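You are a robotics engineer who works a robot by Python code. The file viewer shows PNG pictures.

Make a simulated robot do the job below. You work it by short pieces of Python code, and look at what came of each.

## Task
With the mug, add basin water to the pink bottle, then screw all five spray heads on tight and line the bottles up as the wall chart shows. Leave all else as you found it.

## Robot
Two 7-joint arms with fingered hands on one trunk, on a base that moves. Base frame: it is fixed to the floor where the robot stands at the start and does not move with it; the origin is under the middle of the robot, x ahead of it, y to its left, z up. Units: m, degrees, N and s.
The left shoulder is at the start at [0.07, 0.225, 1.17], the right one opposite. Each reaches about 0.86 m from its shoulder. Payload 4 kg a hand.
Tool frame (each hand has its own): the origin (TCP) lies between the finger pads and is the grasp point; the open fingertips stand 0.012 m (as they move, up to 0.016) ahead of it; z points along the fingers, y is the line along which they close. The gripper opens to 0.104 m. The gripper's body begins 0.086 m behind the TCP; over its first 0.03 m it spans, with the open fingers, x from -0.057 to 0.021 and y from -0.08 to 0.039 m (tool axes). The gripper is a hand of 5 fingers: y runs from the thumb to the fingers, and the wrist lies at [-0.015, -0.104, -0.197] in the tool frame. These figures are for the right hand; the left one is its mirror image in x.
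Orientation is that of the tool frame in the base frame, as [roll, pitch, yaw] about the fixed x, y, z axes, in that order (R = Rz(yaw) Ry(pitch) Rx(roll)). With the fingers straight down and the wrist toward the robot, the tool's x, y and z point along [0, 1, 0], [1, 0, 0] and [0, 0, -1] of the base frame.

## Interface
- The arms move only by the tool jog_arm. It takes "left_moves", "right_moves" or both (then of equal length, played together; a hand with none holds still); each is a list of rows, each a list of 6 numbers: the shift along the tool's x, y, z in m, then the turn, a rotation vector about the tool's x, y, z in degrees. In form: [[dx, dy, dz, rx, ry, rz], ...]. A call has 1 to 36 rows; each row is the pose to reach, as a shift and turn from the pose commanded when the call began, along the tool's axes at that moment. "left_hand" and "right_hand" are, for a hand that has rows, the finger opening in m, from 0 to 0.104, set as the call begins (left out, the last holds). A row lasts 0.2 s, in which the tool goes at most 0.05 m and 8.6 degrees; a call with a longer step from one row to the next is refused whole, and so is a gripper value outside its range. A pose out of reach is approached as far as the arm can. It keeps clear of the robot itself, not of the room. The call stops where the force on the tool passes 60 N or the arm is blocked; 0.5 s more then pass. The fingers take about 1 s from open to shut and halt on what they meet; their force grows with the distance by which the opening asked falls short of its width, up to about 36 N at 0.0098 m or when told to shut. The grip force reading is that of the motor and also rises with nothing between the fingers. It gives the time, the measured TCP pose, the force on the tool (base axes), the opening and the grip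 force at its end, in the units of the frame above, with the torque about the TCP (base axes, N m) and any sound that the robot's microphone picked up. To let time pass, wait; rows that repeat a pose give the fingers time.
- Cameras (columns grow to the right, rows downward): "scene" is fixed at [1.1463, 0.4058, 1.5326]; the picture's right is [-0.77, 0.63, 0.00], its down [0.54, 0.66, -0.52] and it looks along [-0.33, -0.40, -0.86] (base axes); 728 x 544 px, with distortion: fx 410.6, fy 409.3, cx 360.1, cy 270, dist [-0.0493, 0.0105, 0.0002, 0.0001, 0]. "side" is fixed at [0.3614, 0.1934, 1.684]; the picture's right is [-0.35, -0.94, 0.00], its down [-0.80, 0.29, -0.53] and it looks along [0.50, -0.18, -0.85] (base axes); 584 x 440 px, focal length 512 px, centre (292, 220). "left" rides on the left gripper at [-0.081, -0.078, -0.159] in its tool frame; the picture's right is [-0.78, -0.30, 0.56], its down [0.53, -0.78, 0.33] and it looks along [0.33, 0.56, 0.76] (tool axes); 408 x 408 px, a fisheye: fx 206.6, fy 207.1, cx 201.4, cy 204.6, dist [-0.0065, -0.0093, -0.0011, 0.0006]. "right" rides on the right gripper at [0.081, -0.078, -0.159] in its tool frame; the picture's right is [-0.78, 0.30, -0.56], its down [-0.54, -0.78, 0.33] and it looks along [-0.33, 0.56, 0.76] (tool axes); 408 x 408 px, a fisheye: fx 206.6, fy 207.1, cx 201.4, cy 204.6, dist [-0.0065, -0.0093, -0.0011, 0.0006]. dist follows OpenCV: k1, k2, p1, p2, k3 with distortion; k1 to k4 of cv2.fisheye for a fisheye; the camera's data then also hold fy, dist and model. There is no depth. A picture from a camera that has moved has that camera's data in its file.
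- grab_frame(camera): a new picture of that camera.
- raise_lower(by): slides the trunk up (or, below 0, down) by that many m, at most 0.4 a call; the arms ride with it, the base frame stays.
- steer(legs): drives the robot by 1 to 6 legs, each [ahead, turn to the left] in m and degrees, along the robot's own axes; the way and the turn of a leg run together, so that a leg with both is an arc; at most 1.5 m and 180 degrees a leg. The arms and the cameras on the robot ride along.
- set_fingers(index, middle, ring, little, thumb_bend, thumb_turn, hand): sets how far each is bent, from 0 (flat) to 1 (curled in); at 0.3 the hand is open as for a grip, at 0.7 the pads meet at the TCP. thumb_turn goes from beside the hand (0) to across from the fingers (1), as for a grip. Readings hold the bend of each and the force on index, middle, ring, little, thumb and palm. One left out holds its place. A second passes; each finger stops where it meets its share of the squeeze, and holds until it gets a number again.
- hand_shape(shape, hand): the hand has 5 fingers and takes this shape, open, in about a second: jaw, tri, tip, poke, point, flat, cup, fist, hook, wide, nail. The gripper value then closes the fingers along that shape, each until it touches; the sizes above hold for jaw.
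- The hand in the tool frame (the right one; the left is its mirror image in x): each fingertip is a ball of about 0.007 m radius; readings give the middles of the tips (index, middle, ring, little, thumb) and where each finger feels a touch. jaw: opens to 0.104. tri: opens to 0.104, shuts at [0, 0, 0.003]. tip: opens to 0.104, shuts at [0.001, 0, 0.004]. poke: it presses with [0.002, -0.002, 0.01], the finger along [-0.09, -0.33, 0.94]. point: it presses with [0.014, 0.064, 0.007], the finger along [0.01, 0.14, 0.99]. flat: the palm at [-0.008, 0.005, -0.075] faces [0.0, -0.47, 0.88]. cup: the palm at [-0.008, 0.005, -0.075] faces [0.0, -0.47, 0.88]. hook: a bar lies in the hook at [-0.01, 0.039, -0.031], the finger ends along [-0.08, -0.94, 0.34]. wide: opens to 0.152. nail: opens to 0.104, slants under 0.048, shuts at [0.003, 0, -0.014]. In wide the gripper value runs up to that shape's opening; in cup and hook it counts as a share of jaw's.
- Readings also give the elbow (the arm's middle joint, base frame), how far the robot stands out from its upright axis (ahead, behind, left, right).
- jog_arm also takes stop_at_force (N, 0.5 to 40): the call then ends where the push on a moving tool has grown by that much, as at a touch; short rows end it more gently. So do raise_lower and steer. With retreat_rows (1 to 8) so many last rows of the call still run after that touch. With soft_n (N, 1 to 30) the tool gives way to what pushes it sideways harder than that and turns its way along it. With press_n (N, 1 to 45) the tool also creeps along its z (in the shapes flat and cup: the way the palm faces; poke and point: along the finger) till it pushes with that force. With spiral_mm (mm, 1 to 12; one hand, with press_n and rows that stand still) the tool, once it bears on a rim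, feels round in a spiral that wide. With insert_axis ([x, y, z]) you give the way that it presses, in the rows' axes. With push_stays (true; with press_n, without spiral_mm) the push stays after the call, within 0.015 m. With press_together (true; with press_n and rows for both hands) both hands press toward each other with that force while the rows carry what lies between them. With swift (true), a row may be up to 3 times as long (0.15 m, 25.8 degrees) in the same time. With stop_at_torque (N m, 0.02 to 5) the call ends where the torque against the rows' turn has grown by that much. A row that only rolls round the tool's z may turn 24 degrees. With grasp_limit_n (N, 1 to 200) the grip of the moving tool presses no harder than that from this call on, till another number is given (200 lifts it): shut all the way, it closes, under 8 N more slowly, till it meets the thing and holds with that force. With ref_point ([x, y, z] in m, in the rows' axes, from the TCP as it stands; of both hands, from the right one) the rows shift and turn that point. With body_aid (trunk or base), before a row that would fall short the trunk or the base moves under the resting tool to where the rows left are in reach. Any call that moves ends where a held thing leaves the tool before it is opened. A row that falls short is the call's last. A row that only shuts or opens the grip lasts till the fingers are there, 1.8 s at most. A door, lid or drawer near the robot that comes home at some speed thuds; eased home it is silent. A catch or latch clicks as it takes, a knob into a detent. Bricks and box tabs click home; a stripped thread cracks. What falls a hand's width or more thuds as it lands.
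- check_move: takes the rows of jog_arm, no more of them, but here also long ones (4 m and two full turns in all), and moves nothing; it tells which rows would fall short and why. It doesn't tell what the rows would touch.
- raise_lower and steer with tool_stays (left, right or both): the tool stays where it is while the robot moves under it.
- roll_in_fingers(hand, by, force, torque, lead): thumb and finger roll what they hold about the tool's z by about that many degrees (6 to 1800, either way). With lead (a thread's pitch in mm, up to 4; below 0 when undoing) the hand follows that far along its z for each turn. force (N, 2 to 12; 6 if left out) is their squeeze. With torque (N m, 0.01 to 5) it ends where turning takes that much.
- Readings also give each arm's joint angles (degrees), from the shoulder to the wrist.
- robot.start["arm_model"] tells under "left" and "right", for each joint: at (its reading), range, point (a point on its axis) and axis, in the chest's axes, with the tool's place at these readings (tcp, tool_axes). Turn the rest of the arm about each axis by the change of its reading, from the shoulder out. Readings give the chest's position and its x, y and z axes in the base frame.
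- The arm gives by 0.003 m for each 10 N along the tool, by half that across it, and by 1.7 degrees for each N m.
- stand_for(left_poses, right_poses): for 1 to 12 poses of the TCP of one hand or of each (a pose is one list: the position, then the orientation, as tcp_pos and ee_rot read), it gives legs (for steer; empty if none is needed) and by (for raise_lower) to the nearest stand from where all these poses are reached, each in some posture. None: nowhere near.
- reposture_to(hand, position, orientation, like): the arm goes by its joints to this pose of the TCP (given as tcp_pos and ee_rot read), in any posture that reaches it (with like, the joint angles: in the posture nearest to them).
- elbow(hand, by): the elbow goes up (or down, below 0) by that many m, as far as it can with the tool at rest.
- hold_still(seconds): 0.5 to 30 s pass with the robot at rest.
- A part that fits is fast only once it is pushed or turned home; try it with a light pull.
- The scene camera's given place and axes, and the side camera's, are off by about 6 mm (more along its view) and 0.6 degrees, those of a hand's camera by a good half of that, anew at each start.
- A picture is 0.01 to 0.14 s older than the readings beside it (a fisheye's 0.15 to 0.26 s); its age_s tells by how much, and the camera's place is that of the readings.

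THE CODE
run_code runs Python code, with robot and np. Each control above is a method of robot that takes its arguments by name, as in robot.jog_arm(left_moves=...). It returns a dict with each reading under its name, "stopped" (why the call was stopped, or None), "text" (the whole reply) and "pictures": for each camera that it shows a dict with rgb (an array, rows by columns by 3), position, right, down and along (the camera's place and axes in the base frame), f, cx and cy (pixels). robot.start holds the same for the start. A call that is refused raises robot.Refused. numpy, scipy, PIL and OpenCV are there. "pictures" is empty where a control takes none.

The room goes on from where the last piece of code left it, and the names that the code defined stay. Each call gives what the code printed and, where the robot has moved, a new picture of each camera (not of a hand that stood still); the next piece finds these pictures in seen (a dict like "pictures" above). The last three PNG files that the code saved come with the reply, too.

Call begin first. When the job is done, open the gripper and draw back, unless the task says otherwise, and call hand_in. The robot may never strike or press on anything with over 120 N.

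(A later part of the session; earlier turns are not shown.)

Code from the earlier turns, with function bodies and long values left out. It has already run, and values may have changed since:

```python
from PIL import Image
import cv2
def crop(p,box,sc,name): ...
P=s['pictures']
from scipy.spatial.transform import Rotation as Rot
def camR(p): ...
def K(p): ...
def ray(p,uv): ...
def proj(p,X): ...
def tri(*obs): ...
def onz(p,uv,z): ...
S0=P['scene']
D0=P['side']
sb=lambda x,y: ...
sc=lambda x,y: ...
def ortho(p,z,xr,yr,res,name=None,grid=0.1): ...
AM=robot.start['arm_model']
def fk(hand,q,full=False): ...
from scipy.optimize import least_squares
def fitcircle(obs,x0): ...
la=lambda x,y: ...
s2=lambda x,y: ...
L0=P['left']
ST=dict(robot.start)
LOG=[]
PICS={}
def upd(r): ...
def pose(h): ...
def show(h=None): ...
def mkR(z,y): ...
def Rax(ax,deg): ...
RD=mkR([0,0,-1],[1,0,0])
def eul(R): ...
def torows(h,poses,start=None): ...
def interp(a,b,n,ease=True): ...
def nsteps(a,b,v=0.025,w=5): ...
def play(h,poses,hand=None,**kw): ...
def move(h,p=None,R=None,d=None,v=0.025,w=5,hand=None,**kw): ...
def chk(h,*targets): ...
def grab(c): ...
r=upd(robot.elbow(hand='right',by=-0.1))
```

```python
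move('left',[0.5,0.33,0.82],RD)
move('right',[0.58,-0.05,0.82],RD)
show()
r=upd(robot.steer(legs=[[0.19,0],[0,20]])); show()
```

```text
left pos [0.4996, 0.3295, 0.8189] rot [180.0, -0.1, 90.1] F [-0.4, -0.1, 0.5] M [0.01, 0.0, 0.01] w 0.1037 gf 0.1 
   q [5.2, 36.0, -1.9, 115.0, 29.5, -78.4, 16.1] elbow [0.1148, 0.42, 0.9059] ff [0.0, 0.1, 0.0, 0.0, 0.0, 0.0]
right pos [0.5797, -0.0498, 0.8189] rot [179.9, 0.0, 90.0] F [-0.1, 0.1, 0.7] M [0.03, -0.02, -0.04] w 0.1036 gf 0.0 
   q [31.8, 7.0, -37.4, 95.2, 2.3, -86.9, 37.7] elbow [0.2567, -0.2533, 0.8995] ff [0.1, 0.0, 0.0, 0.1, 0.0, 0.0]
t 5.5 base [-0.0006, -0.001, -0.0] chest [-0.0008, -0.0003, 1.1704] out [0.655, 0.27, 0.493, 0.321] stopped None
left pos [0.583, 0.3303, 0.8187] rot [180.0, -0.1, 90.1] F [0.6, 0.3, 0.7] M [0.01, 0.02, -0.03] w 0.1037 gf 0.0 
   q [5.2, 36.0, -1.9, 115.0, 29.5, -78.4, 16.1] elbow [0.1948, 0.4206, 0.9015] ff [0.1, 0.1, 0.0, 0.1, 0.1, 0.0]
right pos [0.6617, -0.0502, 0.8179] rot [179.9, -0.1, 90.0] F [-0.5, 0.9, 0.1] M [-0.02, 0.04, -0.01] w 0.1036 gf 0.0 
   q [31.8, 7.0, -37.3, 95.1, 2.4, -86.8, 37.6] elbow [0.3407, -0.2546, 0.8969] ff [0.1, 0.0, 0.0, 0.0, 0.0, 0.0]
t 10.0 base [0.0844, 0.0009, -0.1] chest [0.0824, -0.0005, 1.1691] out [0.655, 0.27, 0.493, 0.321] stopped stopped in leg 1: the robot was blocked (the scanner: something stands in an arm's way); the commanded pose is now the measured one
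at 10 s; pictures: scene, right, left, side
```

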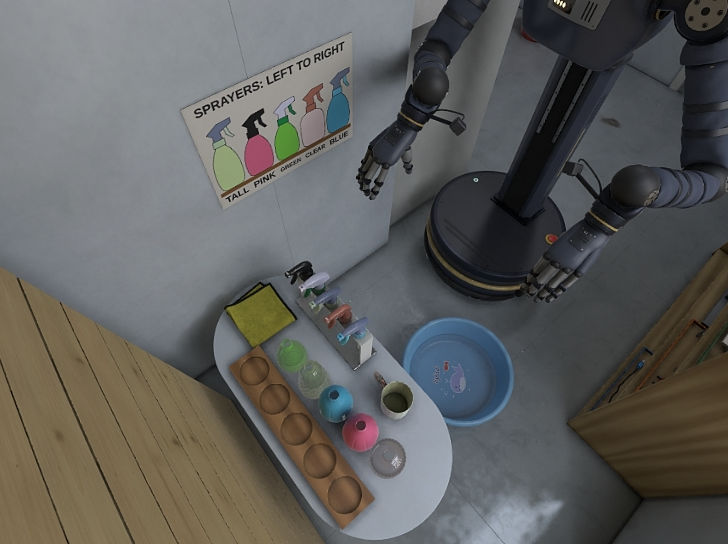

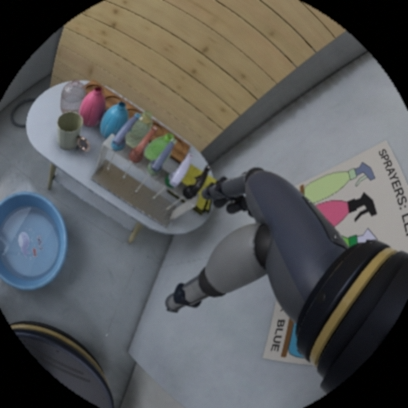

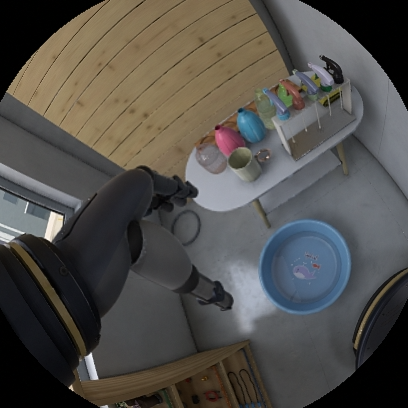

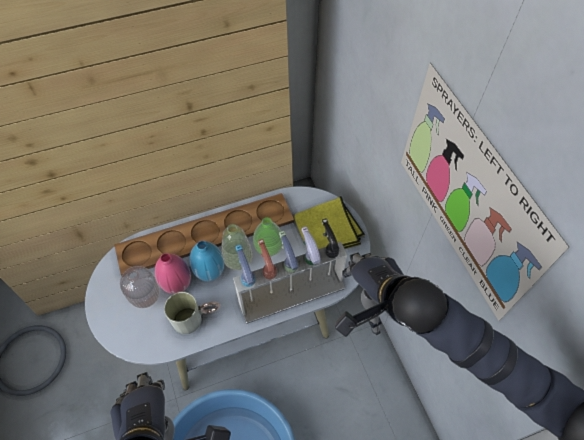

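```python
move('right',[0.62,0.05,0.82],RD)
r=upd(robot.elbow(hand='right',by=-0.04)); show('right')
```

```text
right pos [0.62, 0.0508, 0.8204] rot [-180.0, -0.1, 90.0] F [-0.5, 1.1, 0.0] M [0.01, 0.01, 0.05] w 0.1036 gf 0.1 
   q [30.1, -5.4, -44.0, 92.5, -8.6, -91.3, 43.4] elbow [0.3297, -0.1807, 0.8969] ff [0.0, 0.0, 0.1, 0.0, 0.0, 0.0]
t 12.3 base [0.0844, 0.0009, -0.1] chest [0.0826, -0.0007, 1.169] out [0.614, 0.27, 0.493, 0.308] stopped None
at 12 s; pictures: scene, right, side
```

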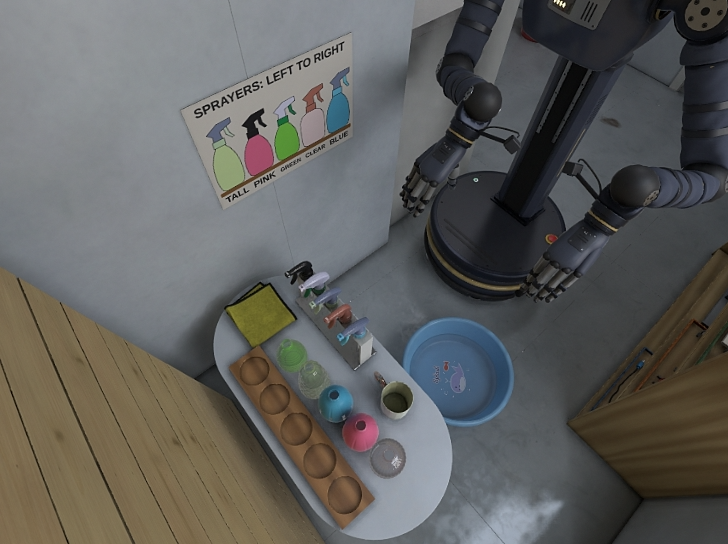

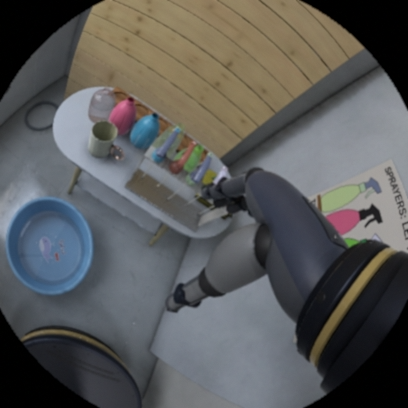

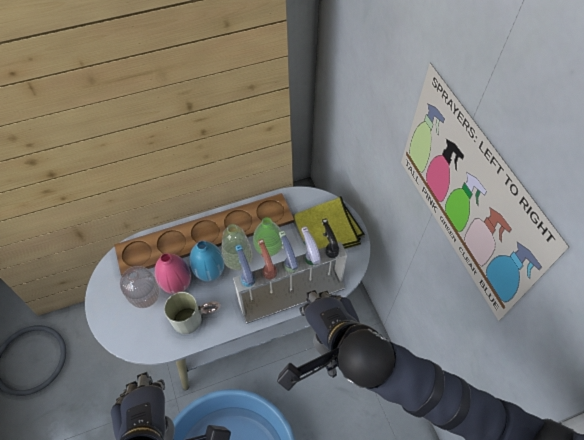

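```python
VIEWS=[('scene',S0),('side',D0),('left',P['left']),('right',P['right']),('left',seen.get('left')),('right',seen['right'])]
r=upd(robot.steer(legs=[[0.115,0],[0,20]])); show()
```

```text
left pos [0.5541, 0.4826, 0.8194] rot [179.9, 0.0, 110.2] F [-0.1, 0.1, 0.1] M [0.0, -0.04, 0.03] w 0.1037 gf 0.0 
   q [5.3, 36.0, -1.8, 114.9, 29.6, -78.3, 16.1] elbow [0.1617, 0.4352, 0.9032] ff [0.1, 0.0, 0.0, 0.0, 0.1, 0.1]
right pos [0.6871, 0.2317, 0.8204] rot [-180.0, 0.0, 110.2] F [-0.5, 0.3, 0.1] M [0.02, -0.01, 0.03] w 0.1036 gf 0.1 
   q [30.2, -5.4, -44.0, 92.5, -8.6, -91.3, 43.4] elbow [0.494, -0.0833, 0.8951] ff [0.1, 0.0, 0.0, 0.1, 0.1, 0.1]
t 14.8 base [0.1981, 0.0016, 20.3] chest [0.1992, 0.0002, 1.17] out [0.614, 0.27, 0.493, 0.308] stopped None
at 15 s; pictures: scene, right, left, side
```

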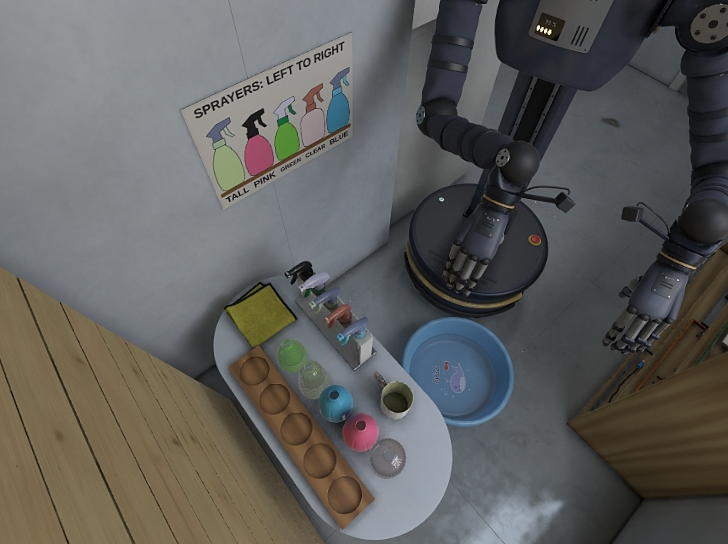

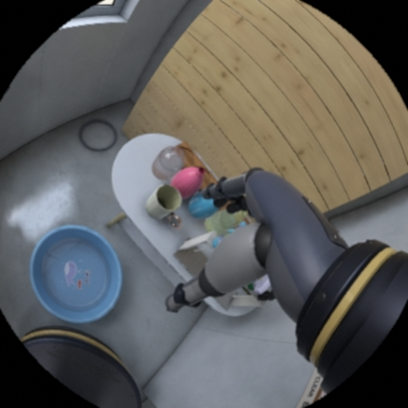

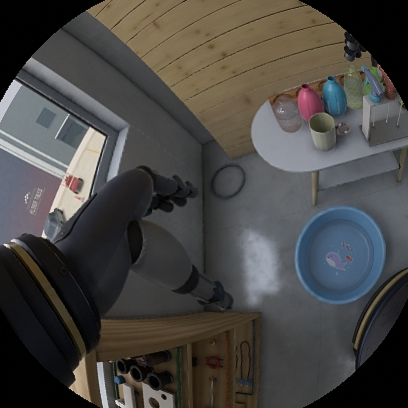

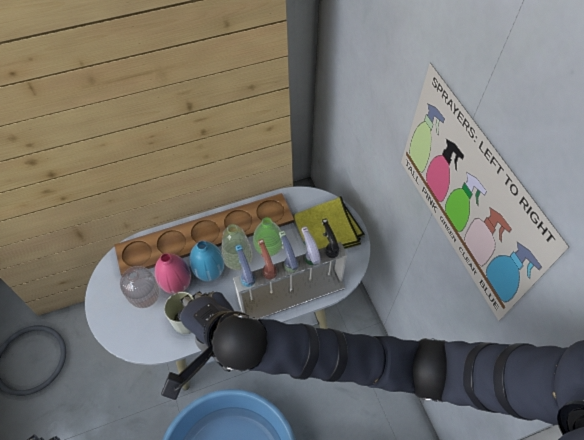

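```python
def chestT(b=None):
    T=np.eye(4)
    if b is None:
        T[:3,:3]=np.array(ST['chest axes']).T; T[:3,3]=ST['chest position']
    else:
        T[:3,:3]=Rax('z',b[2]); T[:3,3]=[b[0],b[1],b[3]]
    return T
_A={h:np.array([np.array(a)/np.linalg.norm(a) for a in AM[h]['axis']]) for h in AM}
def _rot(a,t):
    Kx=np.array([[0,-a[2],a[1]],[a[2],0,-a[0]],[-a[1],a[0],0]]); return np.eye(3)+np.sin(t)*Kx+(1-np.cos(t))*Kx@Kx
def fkj(h,q):
    m=AM[h];R=np.eye(3);t=np.zeros(3);pts=[];ax=[]
    for i in range(7):
        a=_A[h][i];p=np.array(m['point'][i]); pts.append(R@p+t);ax.append(R@a)
        Ri=_rot(a,np.radians(q[i]-m['at'][i])); t=t+R@(p-Ri@p); R=R@Ri
    return R@np.array(m['tcp'])+t, R@np.array(m['tool_axes']).T, np.array(pts), np.array(ax)
def ik(h,p,R,q0=None,b=None,it=60,margin=3):
    C=chestT(b); pl=C[:3,:3].T@(np.array(p)-C[:3,3]); Rl=C[:3,:3].T@R
    q=np.array(ST[h+'_joint angles'] if q0 is None else q0,float); rg=np.array(AM[h]['range']); lo=rg[:,0]+margin;hi=rg[:,1]-margin
    for _ in range(it):
        pp,RR,pts,ax=fkj(h,q); e=np.r_[pl-pp,0.2*Rot.from_matrix(Rl@RR.T).as_rotvec()]
        if np.linalg.norm(e)<2e-4: break
        J=np.vstack([np.cross(ax,pp-pts).T,0.2*ax.T])
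        es=e*min(1,0.08/np.linalg.norm(e))
        for k in range(3):
            dq=np.degrees(J.T@np.linalg.solve(J@J.T+1e-4*np.eye(6),es))
            blk=((q>=hi-1e-6)&(dq>0))|((q<=lo+1e-6)&(dq<0))
            if not blk.any(): break
            J[:,blk]=0
        q=np.clip(q+dq,lo,hi)
    W=lambda x:C[:3,:3]@x+C[:3,3]
    return dict(q=q,err=float(np.linalg.norm(e)),elbow=W(pts[3]),wrist=W(pts[5]),sh=W(pts[1]))
def ikpath(h,poses,q0=None,b=None,verbose=True):
    out=[]
    for p,R in poses:
        s=ik(h,p,R,q0,b); q0=s['q']; out.append(s)
        if verbose: print(np.round(p,3),'err %.4f'%s['err'],np.round(s['q']),'el',np.round(s['elbow'],3),'wr',np.round(s['wrist'],3))
    return out
CAMT={'right':(np.array([0.081,-0.078,-0.159]),),'left':(np.array([-0.081,-0.078,-0.159]),)}
for h in ('left','right'):
    p,R=pose(h); pc=seen[h]; CAMT[h]=(R.T@(pc['position']-p),R.T@camR(pc)); print(CAMT[h])
VIEWS+= [('left',seen['left']),('right',seen['right'])]
move('left',[0.52,0.42,0.78],Rax('z',0)@RD)
r=upd(robot.raise_lower(by=-0.25,tool_stays='both')); show()
```

```text
(array([-0.0826, -0.0778, -0.1595]), array([[-0.7744,  0.536 ,  0.3361],
       [-0.2978, -0.7775,  0.5539],
       [ 0.5583,  0.3289,  0.7617]]))
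(array([ 0.0835, -0.0772, -0.1584]), array([[-0.7759, -0.5346, -0.3347],
       [ 0.2963, -0.7775,  0.5546],
       [-0.5568,  0.3313,  0.7617]]))
left pos [0.5206, 0.422, 0.7813] rot [-179.8, -0.1, 89.9] F [-0.2, -0.5, -0.9] M [0.01, -0.01, -0.03] w 0.1037 gf 0.1 
   q [12.9, 46.9, 0.8, 130.2, 53.9, -91.6, 12.2] elbow [0.1703, 0.4863, 0.7977] ff [0.0, 0.0, 0.0, 0.1, 0.1, 0.0]
right pos [0.6867, 0.2321, 0.8215] rot [-180.0, 0.0, 110.2] F [-0.5, -0.5, -0.3] M [-0.01, -0.01, 0.01] w 0.1036 gf 0.1 
   q [45.1, -12.1, -37.7, 98.8, -4.9, -112.6, 37.2] elbow [0.5369, -0.028, 0.7984] ff [0.1, 0.1, 0.0, 0.1, 0.0, 0.1]
t 19.0 base [0.1981, 0.0016, 20.2] chest [0.1991, 0.0006, 1.0132] out [0.614, 0.27, 0.547, 0.308] stopped None
at 19 s; pictures: scene, left, side
```

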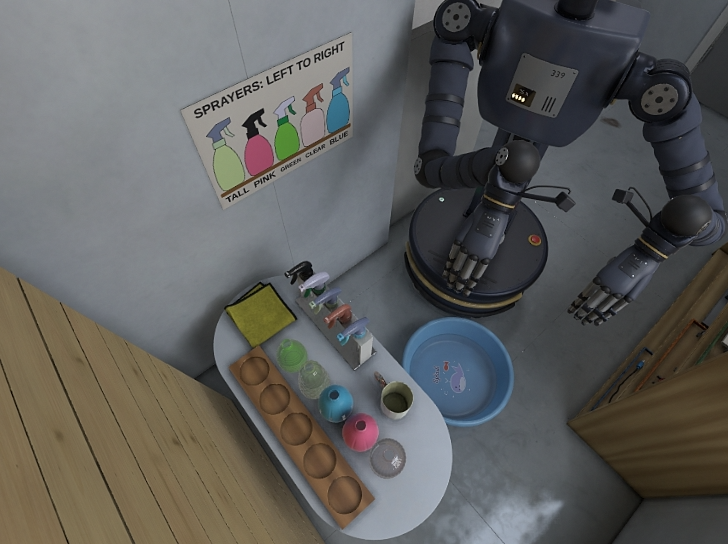

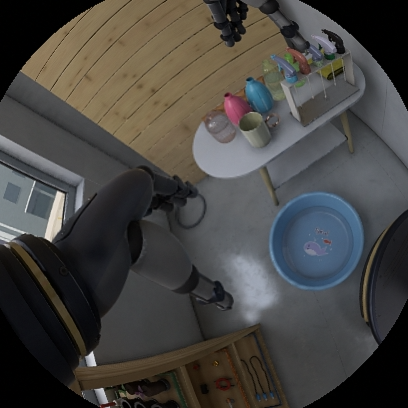

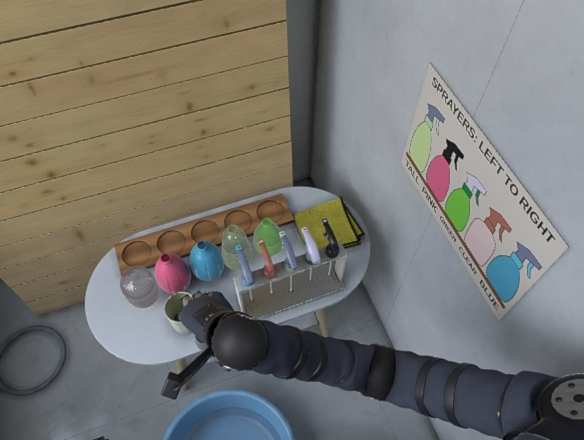

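```python
def big(p,name,sc=2.5,box=None):
    box=box or (0,0,p['rgb'].shape[1],p['rgb'].shape[0]); return crop(p,box,sc,name)
move('left',[0.60,0.45,0.68],RD)
move('right',[0.85,0.10,0.76],RD); show('right')
upd(robot.raise_lower(by=-0.1,tool_stays='both')); show()
V={}
V['r1']=grab('right'); big(V['r1'],'a.png')
ikpath('right',[([0.9,0.0,0.71],RD),([0.9,-0.08,0.71],RD),([0.95,0.15,0.70],RD)]);
```

```text
right pos [0.8492, 0.099, 0.7595] rot [-179.6, 0.0, 90.2] F [0.1, 0.1, 0.0] M [0.0, 0.01, 0.02] w 0.1036 gf 0.1 
   q [53.8, 17.0, -44.6, 87.9, 16.1, -97.8, 56.8] elbow [0.6217, -0.1744, 0.8358] ff [0.1, 0.0, 0.0, 0.0, 0.1, 0.1]
t 23.1 base [0.1981, 0.0016, 20.2] chest [0.1993, 0.0006, 1.0128] out [0.715, 0.27, 0.507, 0.385] stopped None
left pos [0.6005, 0.4514, 0.6807] rot [179.7, 0.3, 89.9] F [0.1, -0.2, 0.2] M [0.0, 0.01, -0.02] w 0.1037 gf 0.1 
   q [27.8, 40.8, -9.1, 113.2, 49.8, -90.1, 5.8] elbow [0.2388, 0.4811, 0.6996] ff [0.0, 0.1, 0.0, 0.0, 0.0, 0.0]
right pos [0.8497, 0.1008, 0.759] rot [-179.7, 0.0, 90.2] F [-0.3, -0.1, 0.3] M [-0.04, 0.03, -0.02] w 0.1036 gf 0.1 
   q [64.1, 15.4, -41.8, 88.1, 20.9, -107.6, 53.9] elbow [0.6483, -0.1533, 0.788] ff [0.0, 0.0, 0.0, 0.0, 0.0, 0.0]
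t 25.1 base [0.1981, 0.0016, 20.2] chest [0.1993, 0.0003, 0.9133] out [0.716, 0.27, 0.516, 0.376] stopped None
[0.9  0.   0.71] err 0.0000 [ 56.  28. -37.  89.  25. -97.  47.] el [ 0.632 -0.236  0.763] wr [ 0.796 -0.015  0.907]
[ 0.9  -0.08  0.71] err 0.0001 [ 51.  39. -31.  95.  30. -95.  43.] el [ 0.613 -0.299  0.76 ] wr [ 0.795 -0.095  0.907]
[0.95 0.15 0.7 ] err 0.0000 [ 71.   4. -44.  50.  17. -82.  48.] el [ 0.643 -0.088  0.82 ] wr [0.846 0.135 0.897]
at 25 s; pictures: scene, right, left, side, a.png
```

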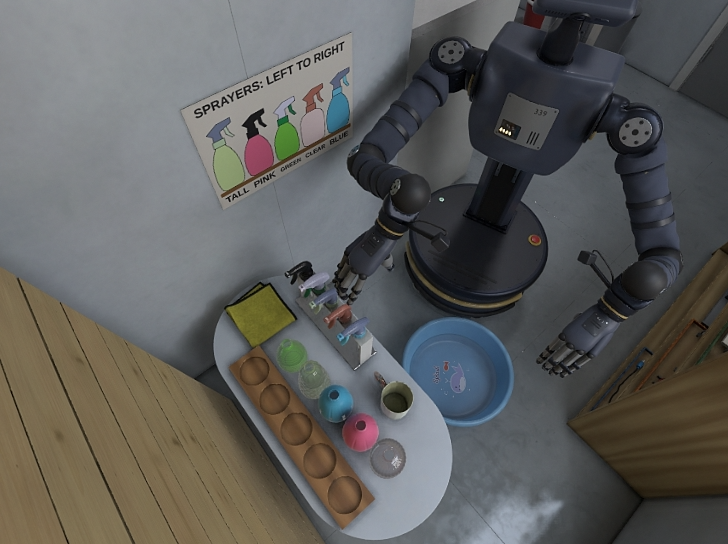

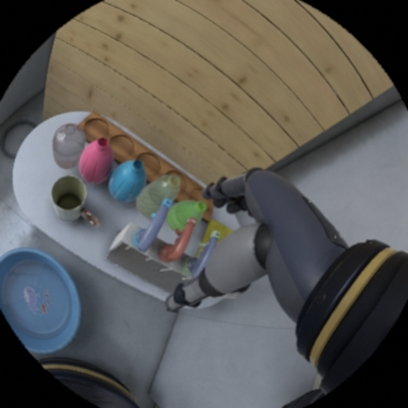

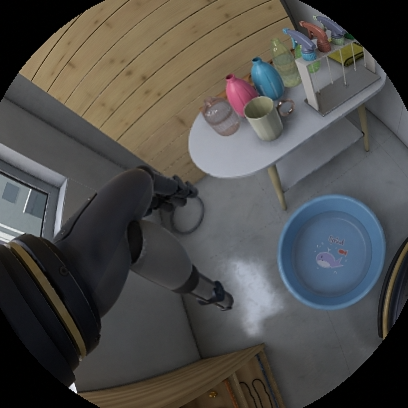

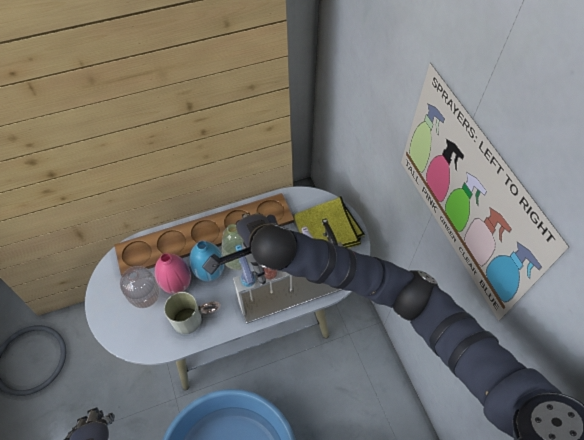

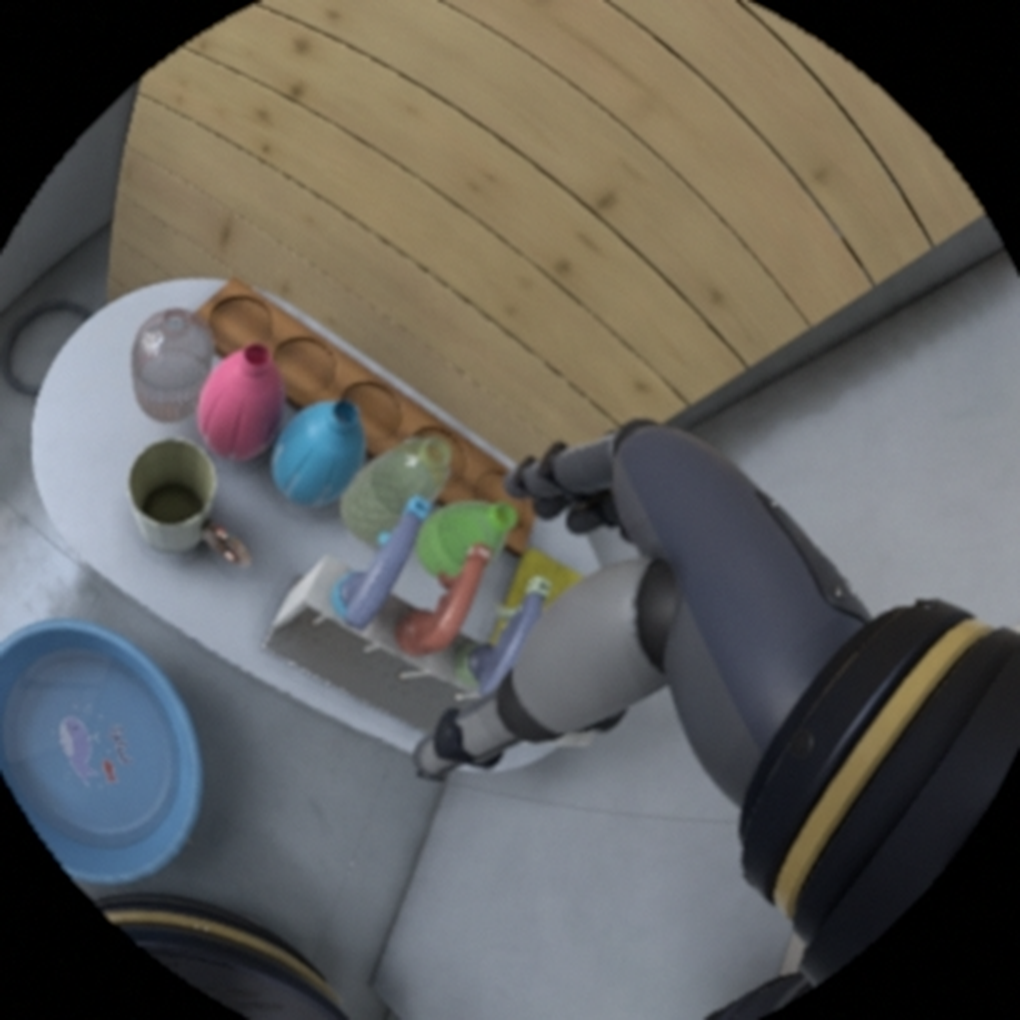

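```python
def wallclear(pt):
    x,y=pt[0],pt[1]
    d1=(y+0.32) if x>0.37 else (np.hypot(x-0.37,y+0.32) if y>-0.32 else 0.37-x)
    d2=y+0.40
    d3=(0.66-y) if x<0.39 else (np.hypot(x-0.39,y-0.66) if y<0.66 else x-0.39)
    return min(d1,d2,d3)
def go(h,p=None,R=None,d=None,v=0.025,w=5,hand=None,seg=5,lim=0.095,**kw):
    a=pose(h); p=a[0] if p is None else np.array(p,float); R=a[1] if R is None else R
    if d is not None: p=p+np.array(d,float)
    ps=interp(a,(p,R),nsteps(a,(p,R),v,w))
    sol=ikpath(h,ps,verbose=False)
    if max(s['err'] for s in sol)>0.004: print('note: own IK err',max(s['err'] for s in sol))
    if min(wallclear(s['elbow']) for s in sol)>0.17: return move(h,p,R,None,v,w,hand,**kw)
    i=0;tucks=0
    while i<len(ps):
        nx=ps[i:i+seg]; sol=ikpath(h,nx,verbose=False)
        if min(wallclear(s['elbow']) for s in sol)<lim+0.015:
            if tucks>=3: print('ELBOW GUARD: halted',ST[h+'_elbow']); return None
            upd(robot.elbow(hand=h,by=-0.04)); tucks+=1; continue
        r=play(h,nx,hand,**kw); i+=seg; tucks=0
        if r['stopped']: return r
    e=pose(h); ep=np.linalg.norm(e[0]-p); er=np.degrees(Rot.from_matrix(e[1].T@R).magnitude())
    if ep>0.004 or er>1.5: print('off by %.4f m %.1f deg'%(ep,er))
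    return r
def snap(c,name):
    p=grab(c); p=dict(p); p['cam']=c
    if c in('left','right'): p['tool']=pose(c); p['tips']=np.array(ST[c+'_fingertips'])
    V[name]=p; return p
snap('right','r1'); snap('left','l1')
go('left',[0.84,0.42,0.62],Rax('z',-10)@Rax('y',-15)@RD); show('left')
big(snap('left','l2'),'a.png')
```

```text
left pos [0.8393, 0.4186, 0.6181] rot [165.2, -0.3, 80.2] F [0.1, -0.2, 0.2] M [-0.03, -0.02, -0.01] w 0.1037 gf 0.0 
   q [49.0, 16.8, -22.8, 62.5, 46.0, -56.2, -21.5] elbow [0.393, 0.404, 0.7179] ff [0.0, 0.1, 0.0, 0.1, 0.0, 0.1]
t 27.4 base [0.1981, 0.0016, 20.2] chest [0.1994, 0.0002, 0.9133] out [0.821, 0.27, 0.382, 0.377] stopped None
at 27 s; pictures: scene, left, side, a.png
```

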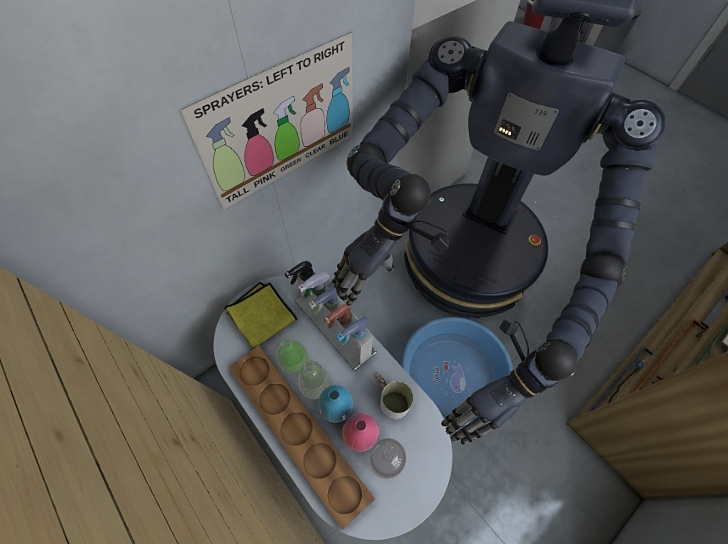

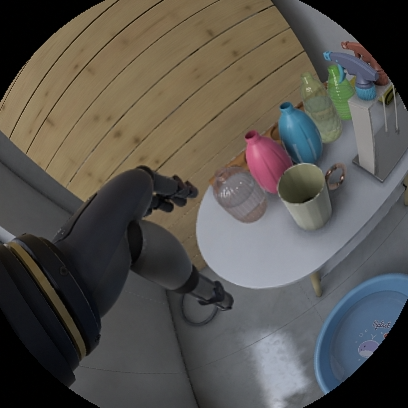

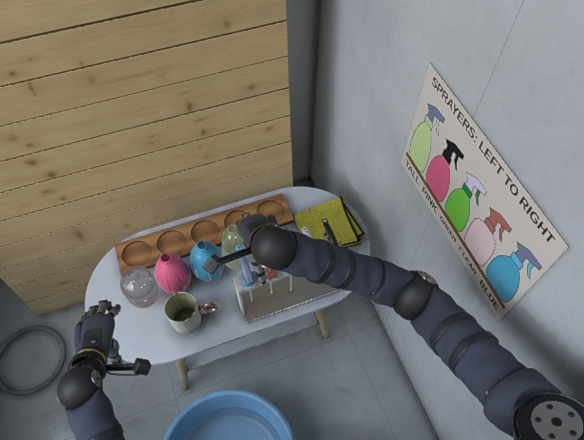

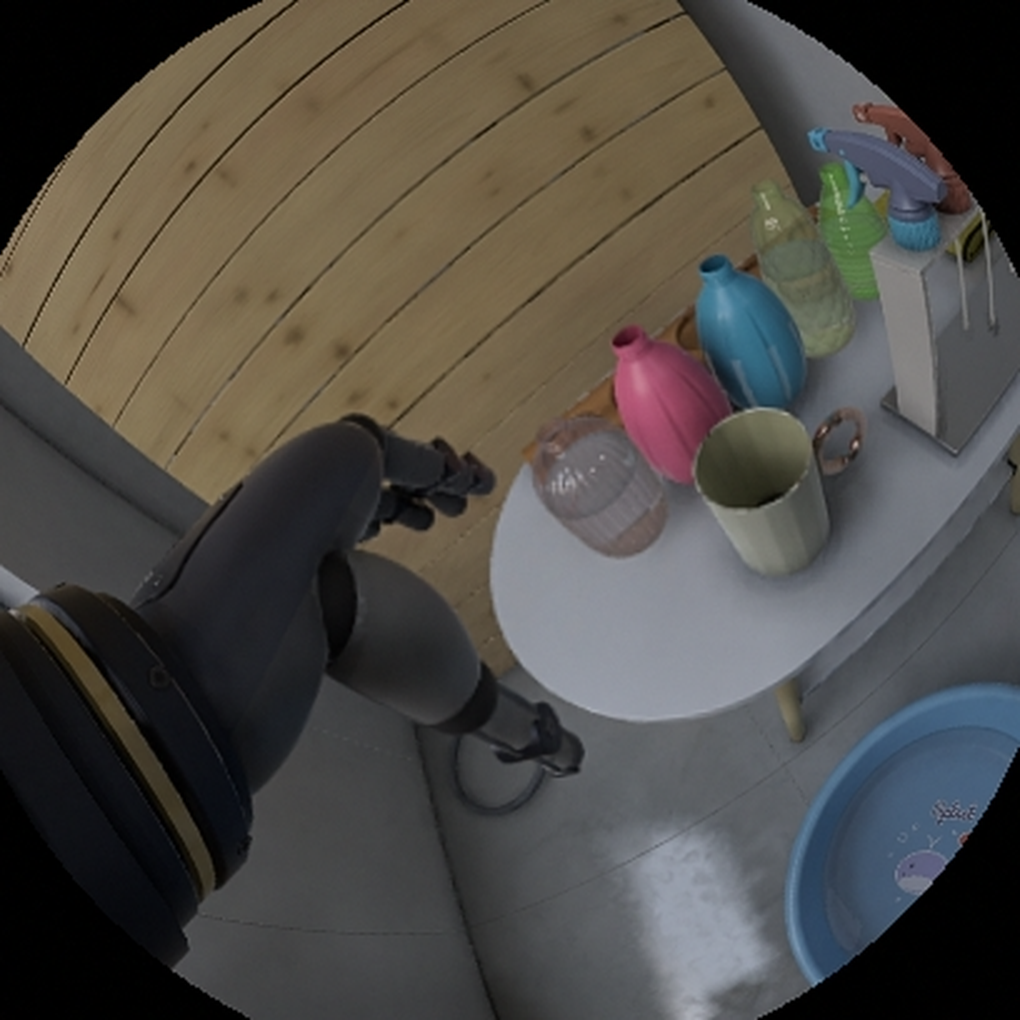

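```python
def virt(p,target,span,size=900,up=(0,0,1),name=None,gamma=1.0):
    o=np.array(p['position'],float); a=np.array(target,float)-o; dist=np.linalg.norm(a); a/=dist
    r=np.cross(a,np.array(up,float)); r/=np.linalg.norm(r); d=np.cross(a,r)
    W,H=(size,size) if np.isscalar(size) else size
    f=W*dist/span
    u,v=np.meshgrid(np.arange(W),np.arange(H)); D=((u-W/2)/f)[...,None]*r+((v-H/2)/f)[...,None]*d+a
    uv=proj(p,o+D.reshape(-1,3)).astype(np.float32)
    im=cv2.remap(p['rgb'],uv[:,0].reshape(H,W),uv[:,1].reshape(H,W),cv2.INTER_LANCZOS4)
    if gamma!=1: im=(255*(im/255.)**gamma).astype(np.uint8)
    q=dict(position=o,right=r,down=d,along=a,f=f,cx=W/2,cy=H/2,rgb=im,src=p)
    if name: Image.fromarray(im).save(name)
    return q
def tosrc(q,uv):
    o,d=ray(q,uv); return proj(q['src'],o+d)
go('right',[0.78,-0.02,0.80],RD); show('right')
snap('right','r2')
Rl=mkR([0.75,-0.25,-0.6],[0.5,0.4,0.7])
print(Rl); ikpath('left',[([0.88,0.30,0.62],Rl),([0.82,0.2,0.62],Rl)])
go('left',[0.88,0.30,0.63],Rl); show('left')
p=snap('left','l3'); virt(p,[0.95,0.15,0.53],0.55,1100,name='a.png',gamma=0.8);
```

```text
STOPPED: stopped in row 4 (right hand): the arm was blocked (forearm on something outside); the commanded pose is now the measured one
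right pos [0.8248, 0.059, 0.7728] rot [179.7, 0.3, 90.0] F [-0.9, -0.3, -0.7] M [0.01, 0.01, 0.01] w 0.1036 gf 0.1 
   q [96.2, 36.2, -88.1, 99.0, 58.9, -89.8, 81.7] elbow [0.6635, -0.2593, 0.9453] ff [0.0, 0.0, 0.0, 0.0, 0.0, 0.0]
t 32.5 base [0.1982, 0.0016, 20.2] chest [0.2003, 0.0009, 0.9119] out [0.821, 0.27, 0.382, 0.469] stopped stopped in row 4 (right hand): the arm was blocked (forearm on something outside); the commanded pose is now the measured one
[[-0.0699  0.6512  0.7557]
 [ 0.8868  0.3875 -0.2519]
 [-0.4568  0.6525 -0.6046]]
[0.88 0.3  0.62] err 0.0000 [ 28.  -3. -11.  72.  27. -17.   3.] el [0.357 0.275 0.63 ] wr [0.662 0.322 0.664]
[0.82 0.2  0.62] err 0.0000 [ 12. -17.  -9.  90.  11. -21.   2.] el [0.301 0.169 0.608] wr [0.602 0.223 0.664]
left pos [0.8791, 0.3001, 0.6309] rot [132.8, 27.4, 94.4] F [1.0, 1.2, 0.9] M [0.0, -0.03, 0.02] w 0.1037 gf 0.0 
   q [28.9, -0.6, -14.4, 73.4, 20.6, -17.2, 13.7] elbow [0.3571, 0.2921, 0.6294] ff [0.0, 0.1, 0.0, 0.0, 0.0, 0.0]
t 34.9 base [0.1982, 0.0016, 20.2] chest [0.2003, 0.0007, 0.9123] out [0.804, 0.27, 0.308, 0.469] stopped None
at 35 s; pictures: scene, right, left, side, a.png
```

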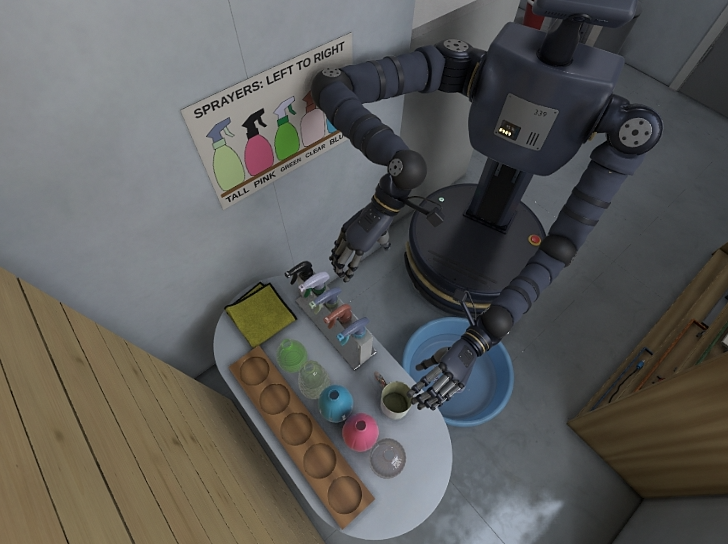

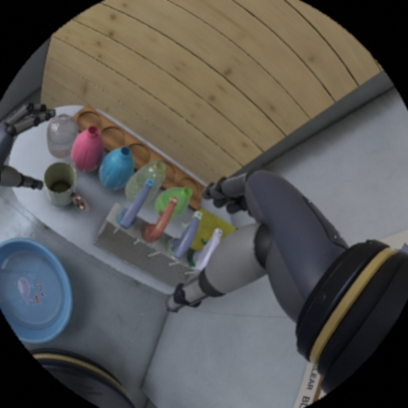

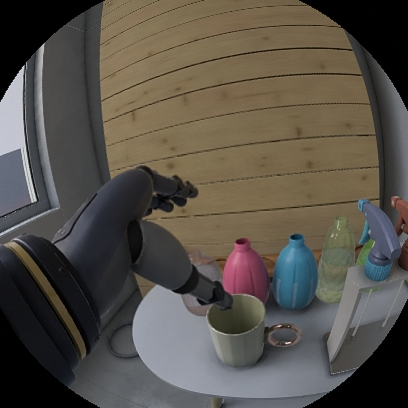

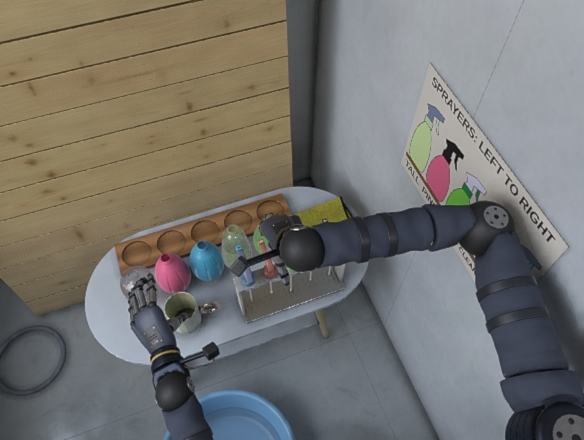

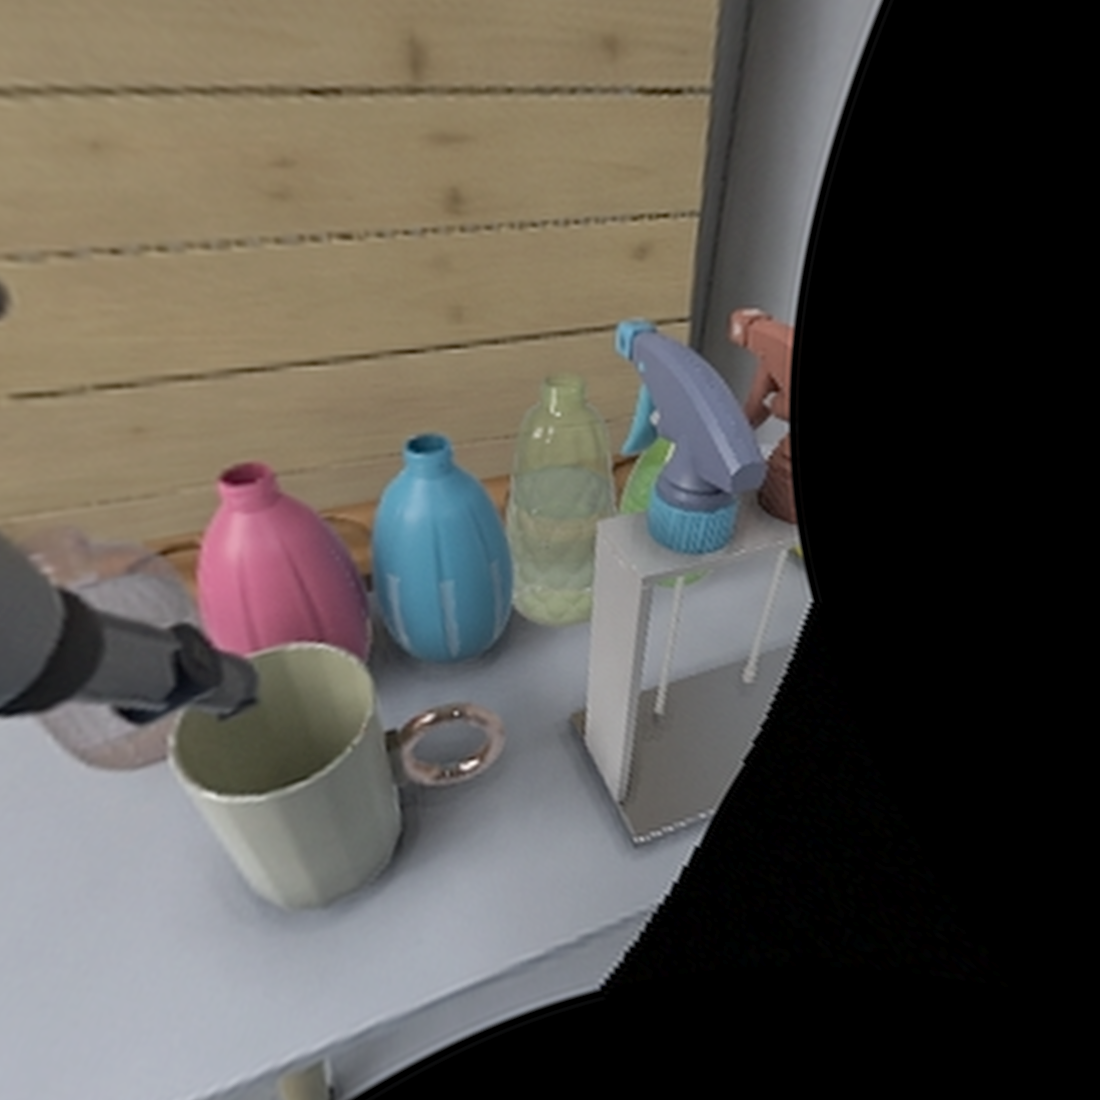

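```python
for r in LOG[-9:]:
    if 'right_joint angles' in r: print(r['t'],r['right_tcp_pos'],r['right_joint angles'],r['right_elbow'],r['stopped'])
r=upd(robot.elbow(hand='right',by=-0.08)); show('right')
```

```text
27.4 [0.8497, 0.1009, 0.7591] [64.1, 15.4, -41.9, 88.1, 20.9, -107.6, 54.0] [0.647, -0.1581, 0.7883] None
28.3 [0.8497, 0.1013, 0.759] [57.4, 5.0, -26.6, 88.0, 3.6, -110.8, 40.1] [0.6188, -0.1077, 0.7454] None
29.3 [0.8496, 0.1008, 0.7587] [53.4, -4.9, -15.0, 88.1, -11.8, -109.8, 28.1] [0.5896, -0.0612, 0.7338] None
32.5 [0.8248, 0.059, 0.7728] [96.2, 36.2, -88.1, 99.0, 58.9, -89.8, 81.7] [0.6635, -0.2593, 0.9453] stopped in row 4 (right hand): the arm was blocked (forearm on something outside); the commanded pose is now the measured one
34.9 [0.8248, 0.059, 0.7727] [96.2, 36.2, -88.1, 99.0, 58.8, -89.8, 81.7] [0.6634, -0.2607, 0.9457] None
right pos [0.8243, 0.0597, 0.7725] rot [179.8, 0.3, 90.1] F [-0.1, 0.6, -0.5] M [-0.01, 0.0, 0.0] w 0.1036 gf 0.1 
   q [94.6, 36.0, -85.5, 98.8, 57.9, -91.4, 80.6] elbow [0.664, -0.2582, 0.9315] ff [0.1, 0.0, 0.0, 0.0, 0.0, 0.0]
t 35.8 base [0.1981, 0.0016, 20.2] chest [0.2001, 0.001, 0.9086] out [0.804, 0.27, 0.308, 0.47] stopped stopped (right hand): the arm was blocked; the commanded pose is now the measured one
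at 36 s; pictures: scene, side
```

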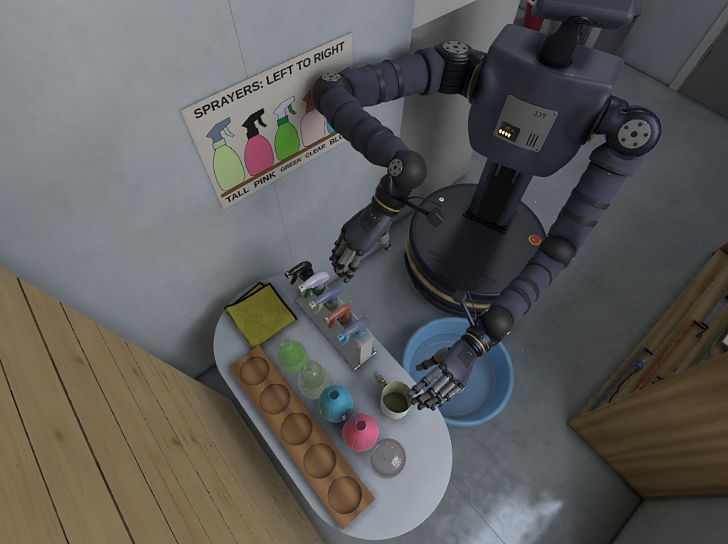

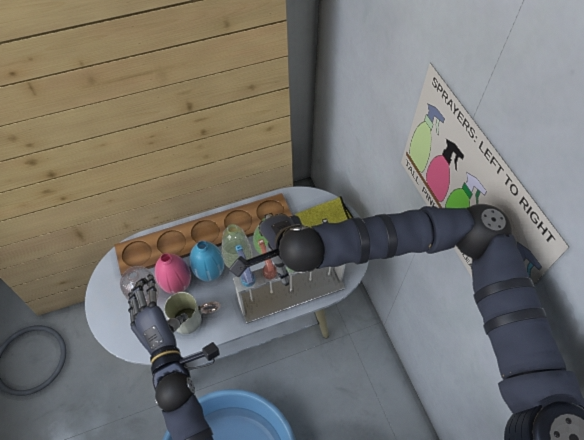

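```python
r=upd(robot.steer(legs=[[0,10]])); show()
```

```text
left pos [0.818, 0.4121, 0.6292] rot [132.8, 27.4, 104.2] F [-0.8, -0.5, -0.4] M [0.0, 0.0, 0.01] w 0.1037 gf 0.0 
   q [29.0, -0.6, -14.4, 73.7, 20.3, -17.6, 14.0] elbow [0.301, 0.3105, 0.6283] ff [0.1, 0.0, 0.0, 0.0, 0.0, 0.0]
right pos [0.8049, 0.1665, 0.7724] rot [179.9, 0.2, 99.9] F [-0.3, -0.7, 0.1] M [0.02, 0.05, 0.04] w 0.1036 gf 0.1 
   q [94.6, 36.1, -85.5, 98.9, 57.8, -91.4, 80.6] elbow [0.7029, -0.1751, 0.9362] ff [0.0, 0.1, 0.0, 0.0, 0.0, 0.0]
t 37.3 base [0.197, 0.0021, 30.0] chest [0.1992, -0.0009, 0.9085] out [0.804, 0.27, 0.308, 0.471] stopped None
at 37 s; pictures: scene, right, left, side
```

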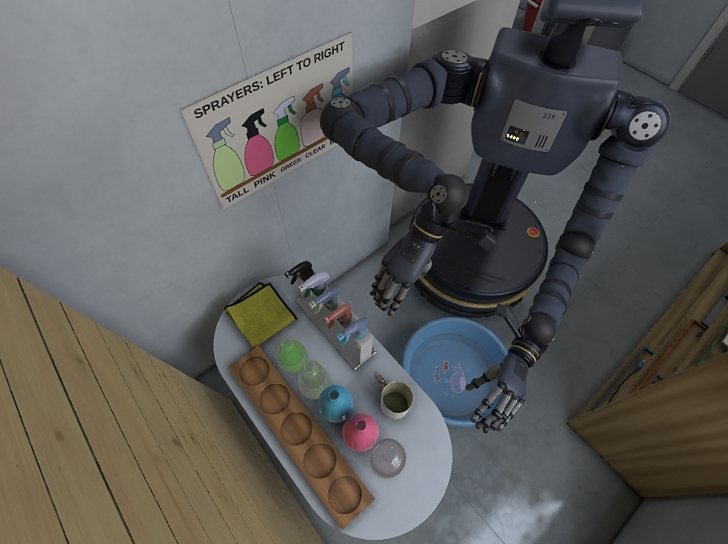

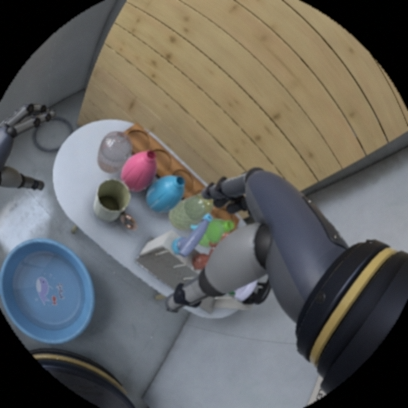

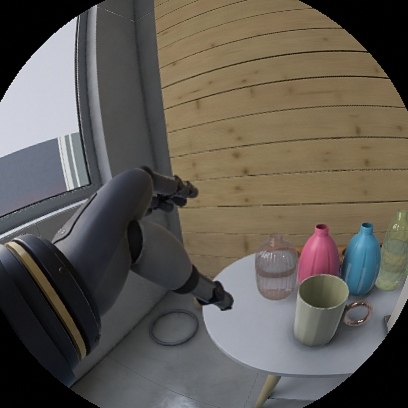

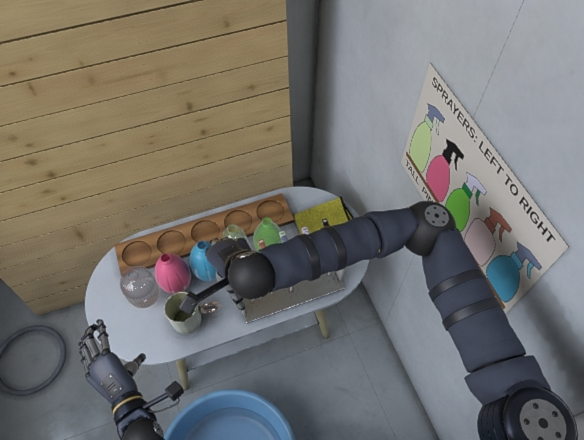

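```python
def worst_elbow(s):
    a=s['wrist']-s['sh']; a/=np.linalg.norm(a); c=s['sh']+a*((s['elbow']-s['sh'])@a); u=s['elbow']-c; v=np.cross(a,u)
    return min(wallclear(c+u*np.cos(t)+v*np.sin(t)) for t in np.radians(np.arange(0,360,10)))
def jmargin(h,q):
    rg=np.array(AM[h]['range']); return float(np.min(np.minimum(q-rg[:,0],rg[:,1]-q)))
def ikpath(h,poses,q0=None,b=None,verbose=True):
    out=[]
    for p,R in poses:
        s=ik(h,p,R,q0,b); q0=s['q']; s['wc']=worst_elbow(s); s['jm']=jmargin(h,s['q']); out.append(s)
        if verbose: print(np.round(p,3),'err %.4f'%s['err'],np.round(s['q']),'el',np.round(s['elbow'],3),'wr',np.round(s['wrist'],3),'worst %.3f jm %d'%(s['wc'],s['jm']))
    return out
class Halt(Exception): pass
def run(h,ps,hand=None,force=False,**kw):
    sol=ikpath(h,ps,verbose=False)
    err=max(s['err'] for s in sol)
    if err>0.004 and not force: raise Halt('own IK err %.4f q %s'%(err,np.round(max(sol,key=lambda s:s['err'])['q'])))
    if min(s['wc'] for s in sol)>0.08:
        k=int(np.ceil(len(ps)/36)); m=int(np.ceil(len(ps)/k)); segs=[ps[i:i+m] for i in range(0,len(ps),m)]; guard=False
    else:
        segs=[ps[i:i+3] for i in range(0,len(ps),3)]; guard=True
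    for nx in segs:
        if guard:
            sol=ikpath(h,nx,verbose=False)
            bad=[s for s in sol if s['wc']<0.08 and (s['jm']<12 or wallclear(s['elbow'])<0.11)]
            if bad and not force: raise Halt('elbow guard %s q %s'%(bad[0]['elbow'],np.round(bad[0]['q'])))
        r=play(h,nx,hand,**kw)
        if r['stopped']:
            if 'stop_at_force' in kw or 'stop_at_torque' in kw: return r
            raise Halt(r['stopped'])
    e=pose(h); ep=np.linalg.norm(e[0]-ps[-1][0]); er=np.degrees(Rot.from_matrix(e[1].T@ps[-1][1]).magnitude())
    if ep>0.004 or er>1.5: print('off by %.4f m %.1f deg'%(ep,er))
    return r
def go(h,p=None,R=None,d=None,v=0.025,w=5,hand=None,**kw):
    a=pose(h); p=a[0] if p is None else np.array(p,float); R=a[1] if R is None else R
    if d is not None: p=p+np.array(d,float)
    return run(h,interp(a,(p,R),nsteps(a,(p,R),v,w)),hand,**kw)
snap('left','l4'); snap('right','r3')
ikpath('right',[pose('right'),([0.95,0.22,0.68],Rax('z',20)@RD),([1.0,0.12,0.68],Rax('z',20)@RD),([0.98,0.0,0.70],RD)]);
go('right',[0.95,0.22,0.68],Rax('z',20)@RD); show('right'); p=snap('right','r4'); big(p,'a.png')
```

```text
[0.805 0.166 0.772] err 0.0000 [ 95.  36. -85.  99.  58. -91.  81.] el [ 0.702 -0.174  0.932] wr [0.704 0.134 0.97 ] worst 0.144 jm 23
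[0.95 0.22 0.68] err 0.0001 [ 86.  22. -87.  54.  59. -62.  50.] el [ 0.696 -0.095  0.886] wr [0.857 0.17  0.877] worst 0.225 jm 45
[1.   0.12 0.68] err 0.0000 [ 85.  34. -86.  56.  63. -59.  39.] el [ 0.702 -0.163  0.884] wr [0.907 0.07  0.877] worst 0.157 jm 54
[0.98 0.   0.7 ] err 0.0000 [ 87.  51. -87.  78.  56. -70.  62.] el [ 0.687 -0.262  0.898] wr [ 0.876 -0.015  0.897] worst 0.058 jm 44
right pos [0.9505, 0.2184, 0.6802] rot [-180.0, 0.0, 110.0] F [0.7, -0.3, -0.6] M [0.0, -0.02, 0.01] w 0.1036 gf 0.2 
   q [84.9, 22.4, -85.1, 55.0, 57.4, -63.3, 49.0] elbow [0.6935, -0.0936, 0.8815] ff [0.0, 0.0, 0.0, 0.0, 0.0, 0.0]
t 39.4 base [0.197, 0.0021, 30.0] chest [0.1991, -0.0007, 0.9085] out [0.834, 0.27, 0.308, 0.402] stopped None
at 39 s; pictures: scene, right, side, a.png
```

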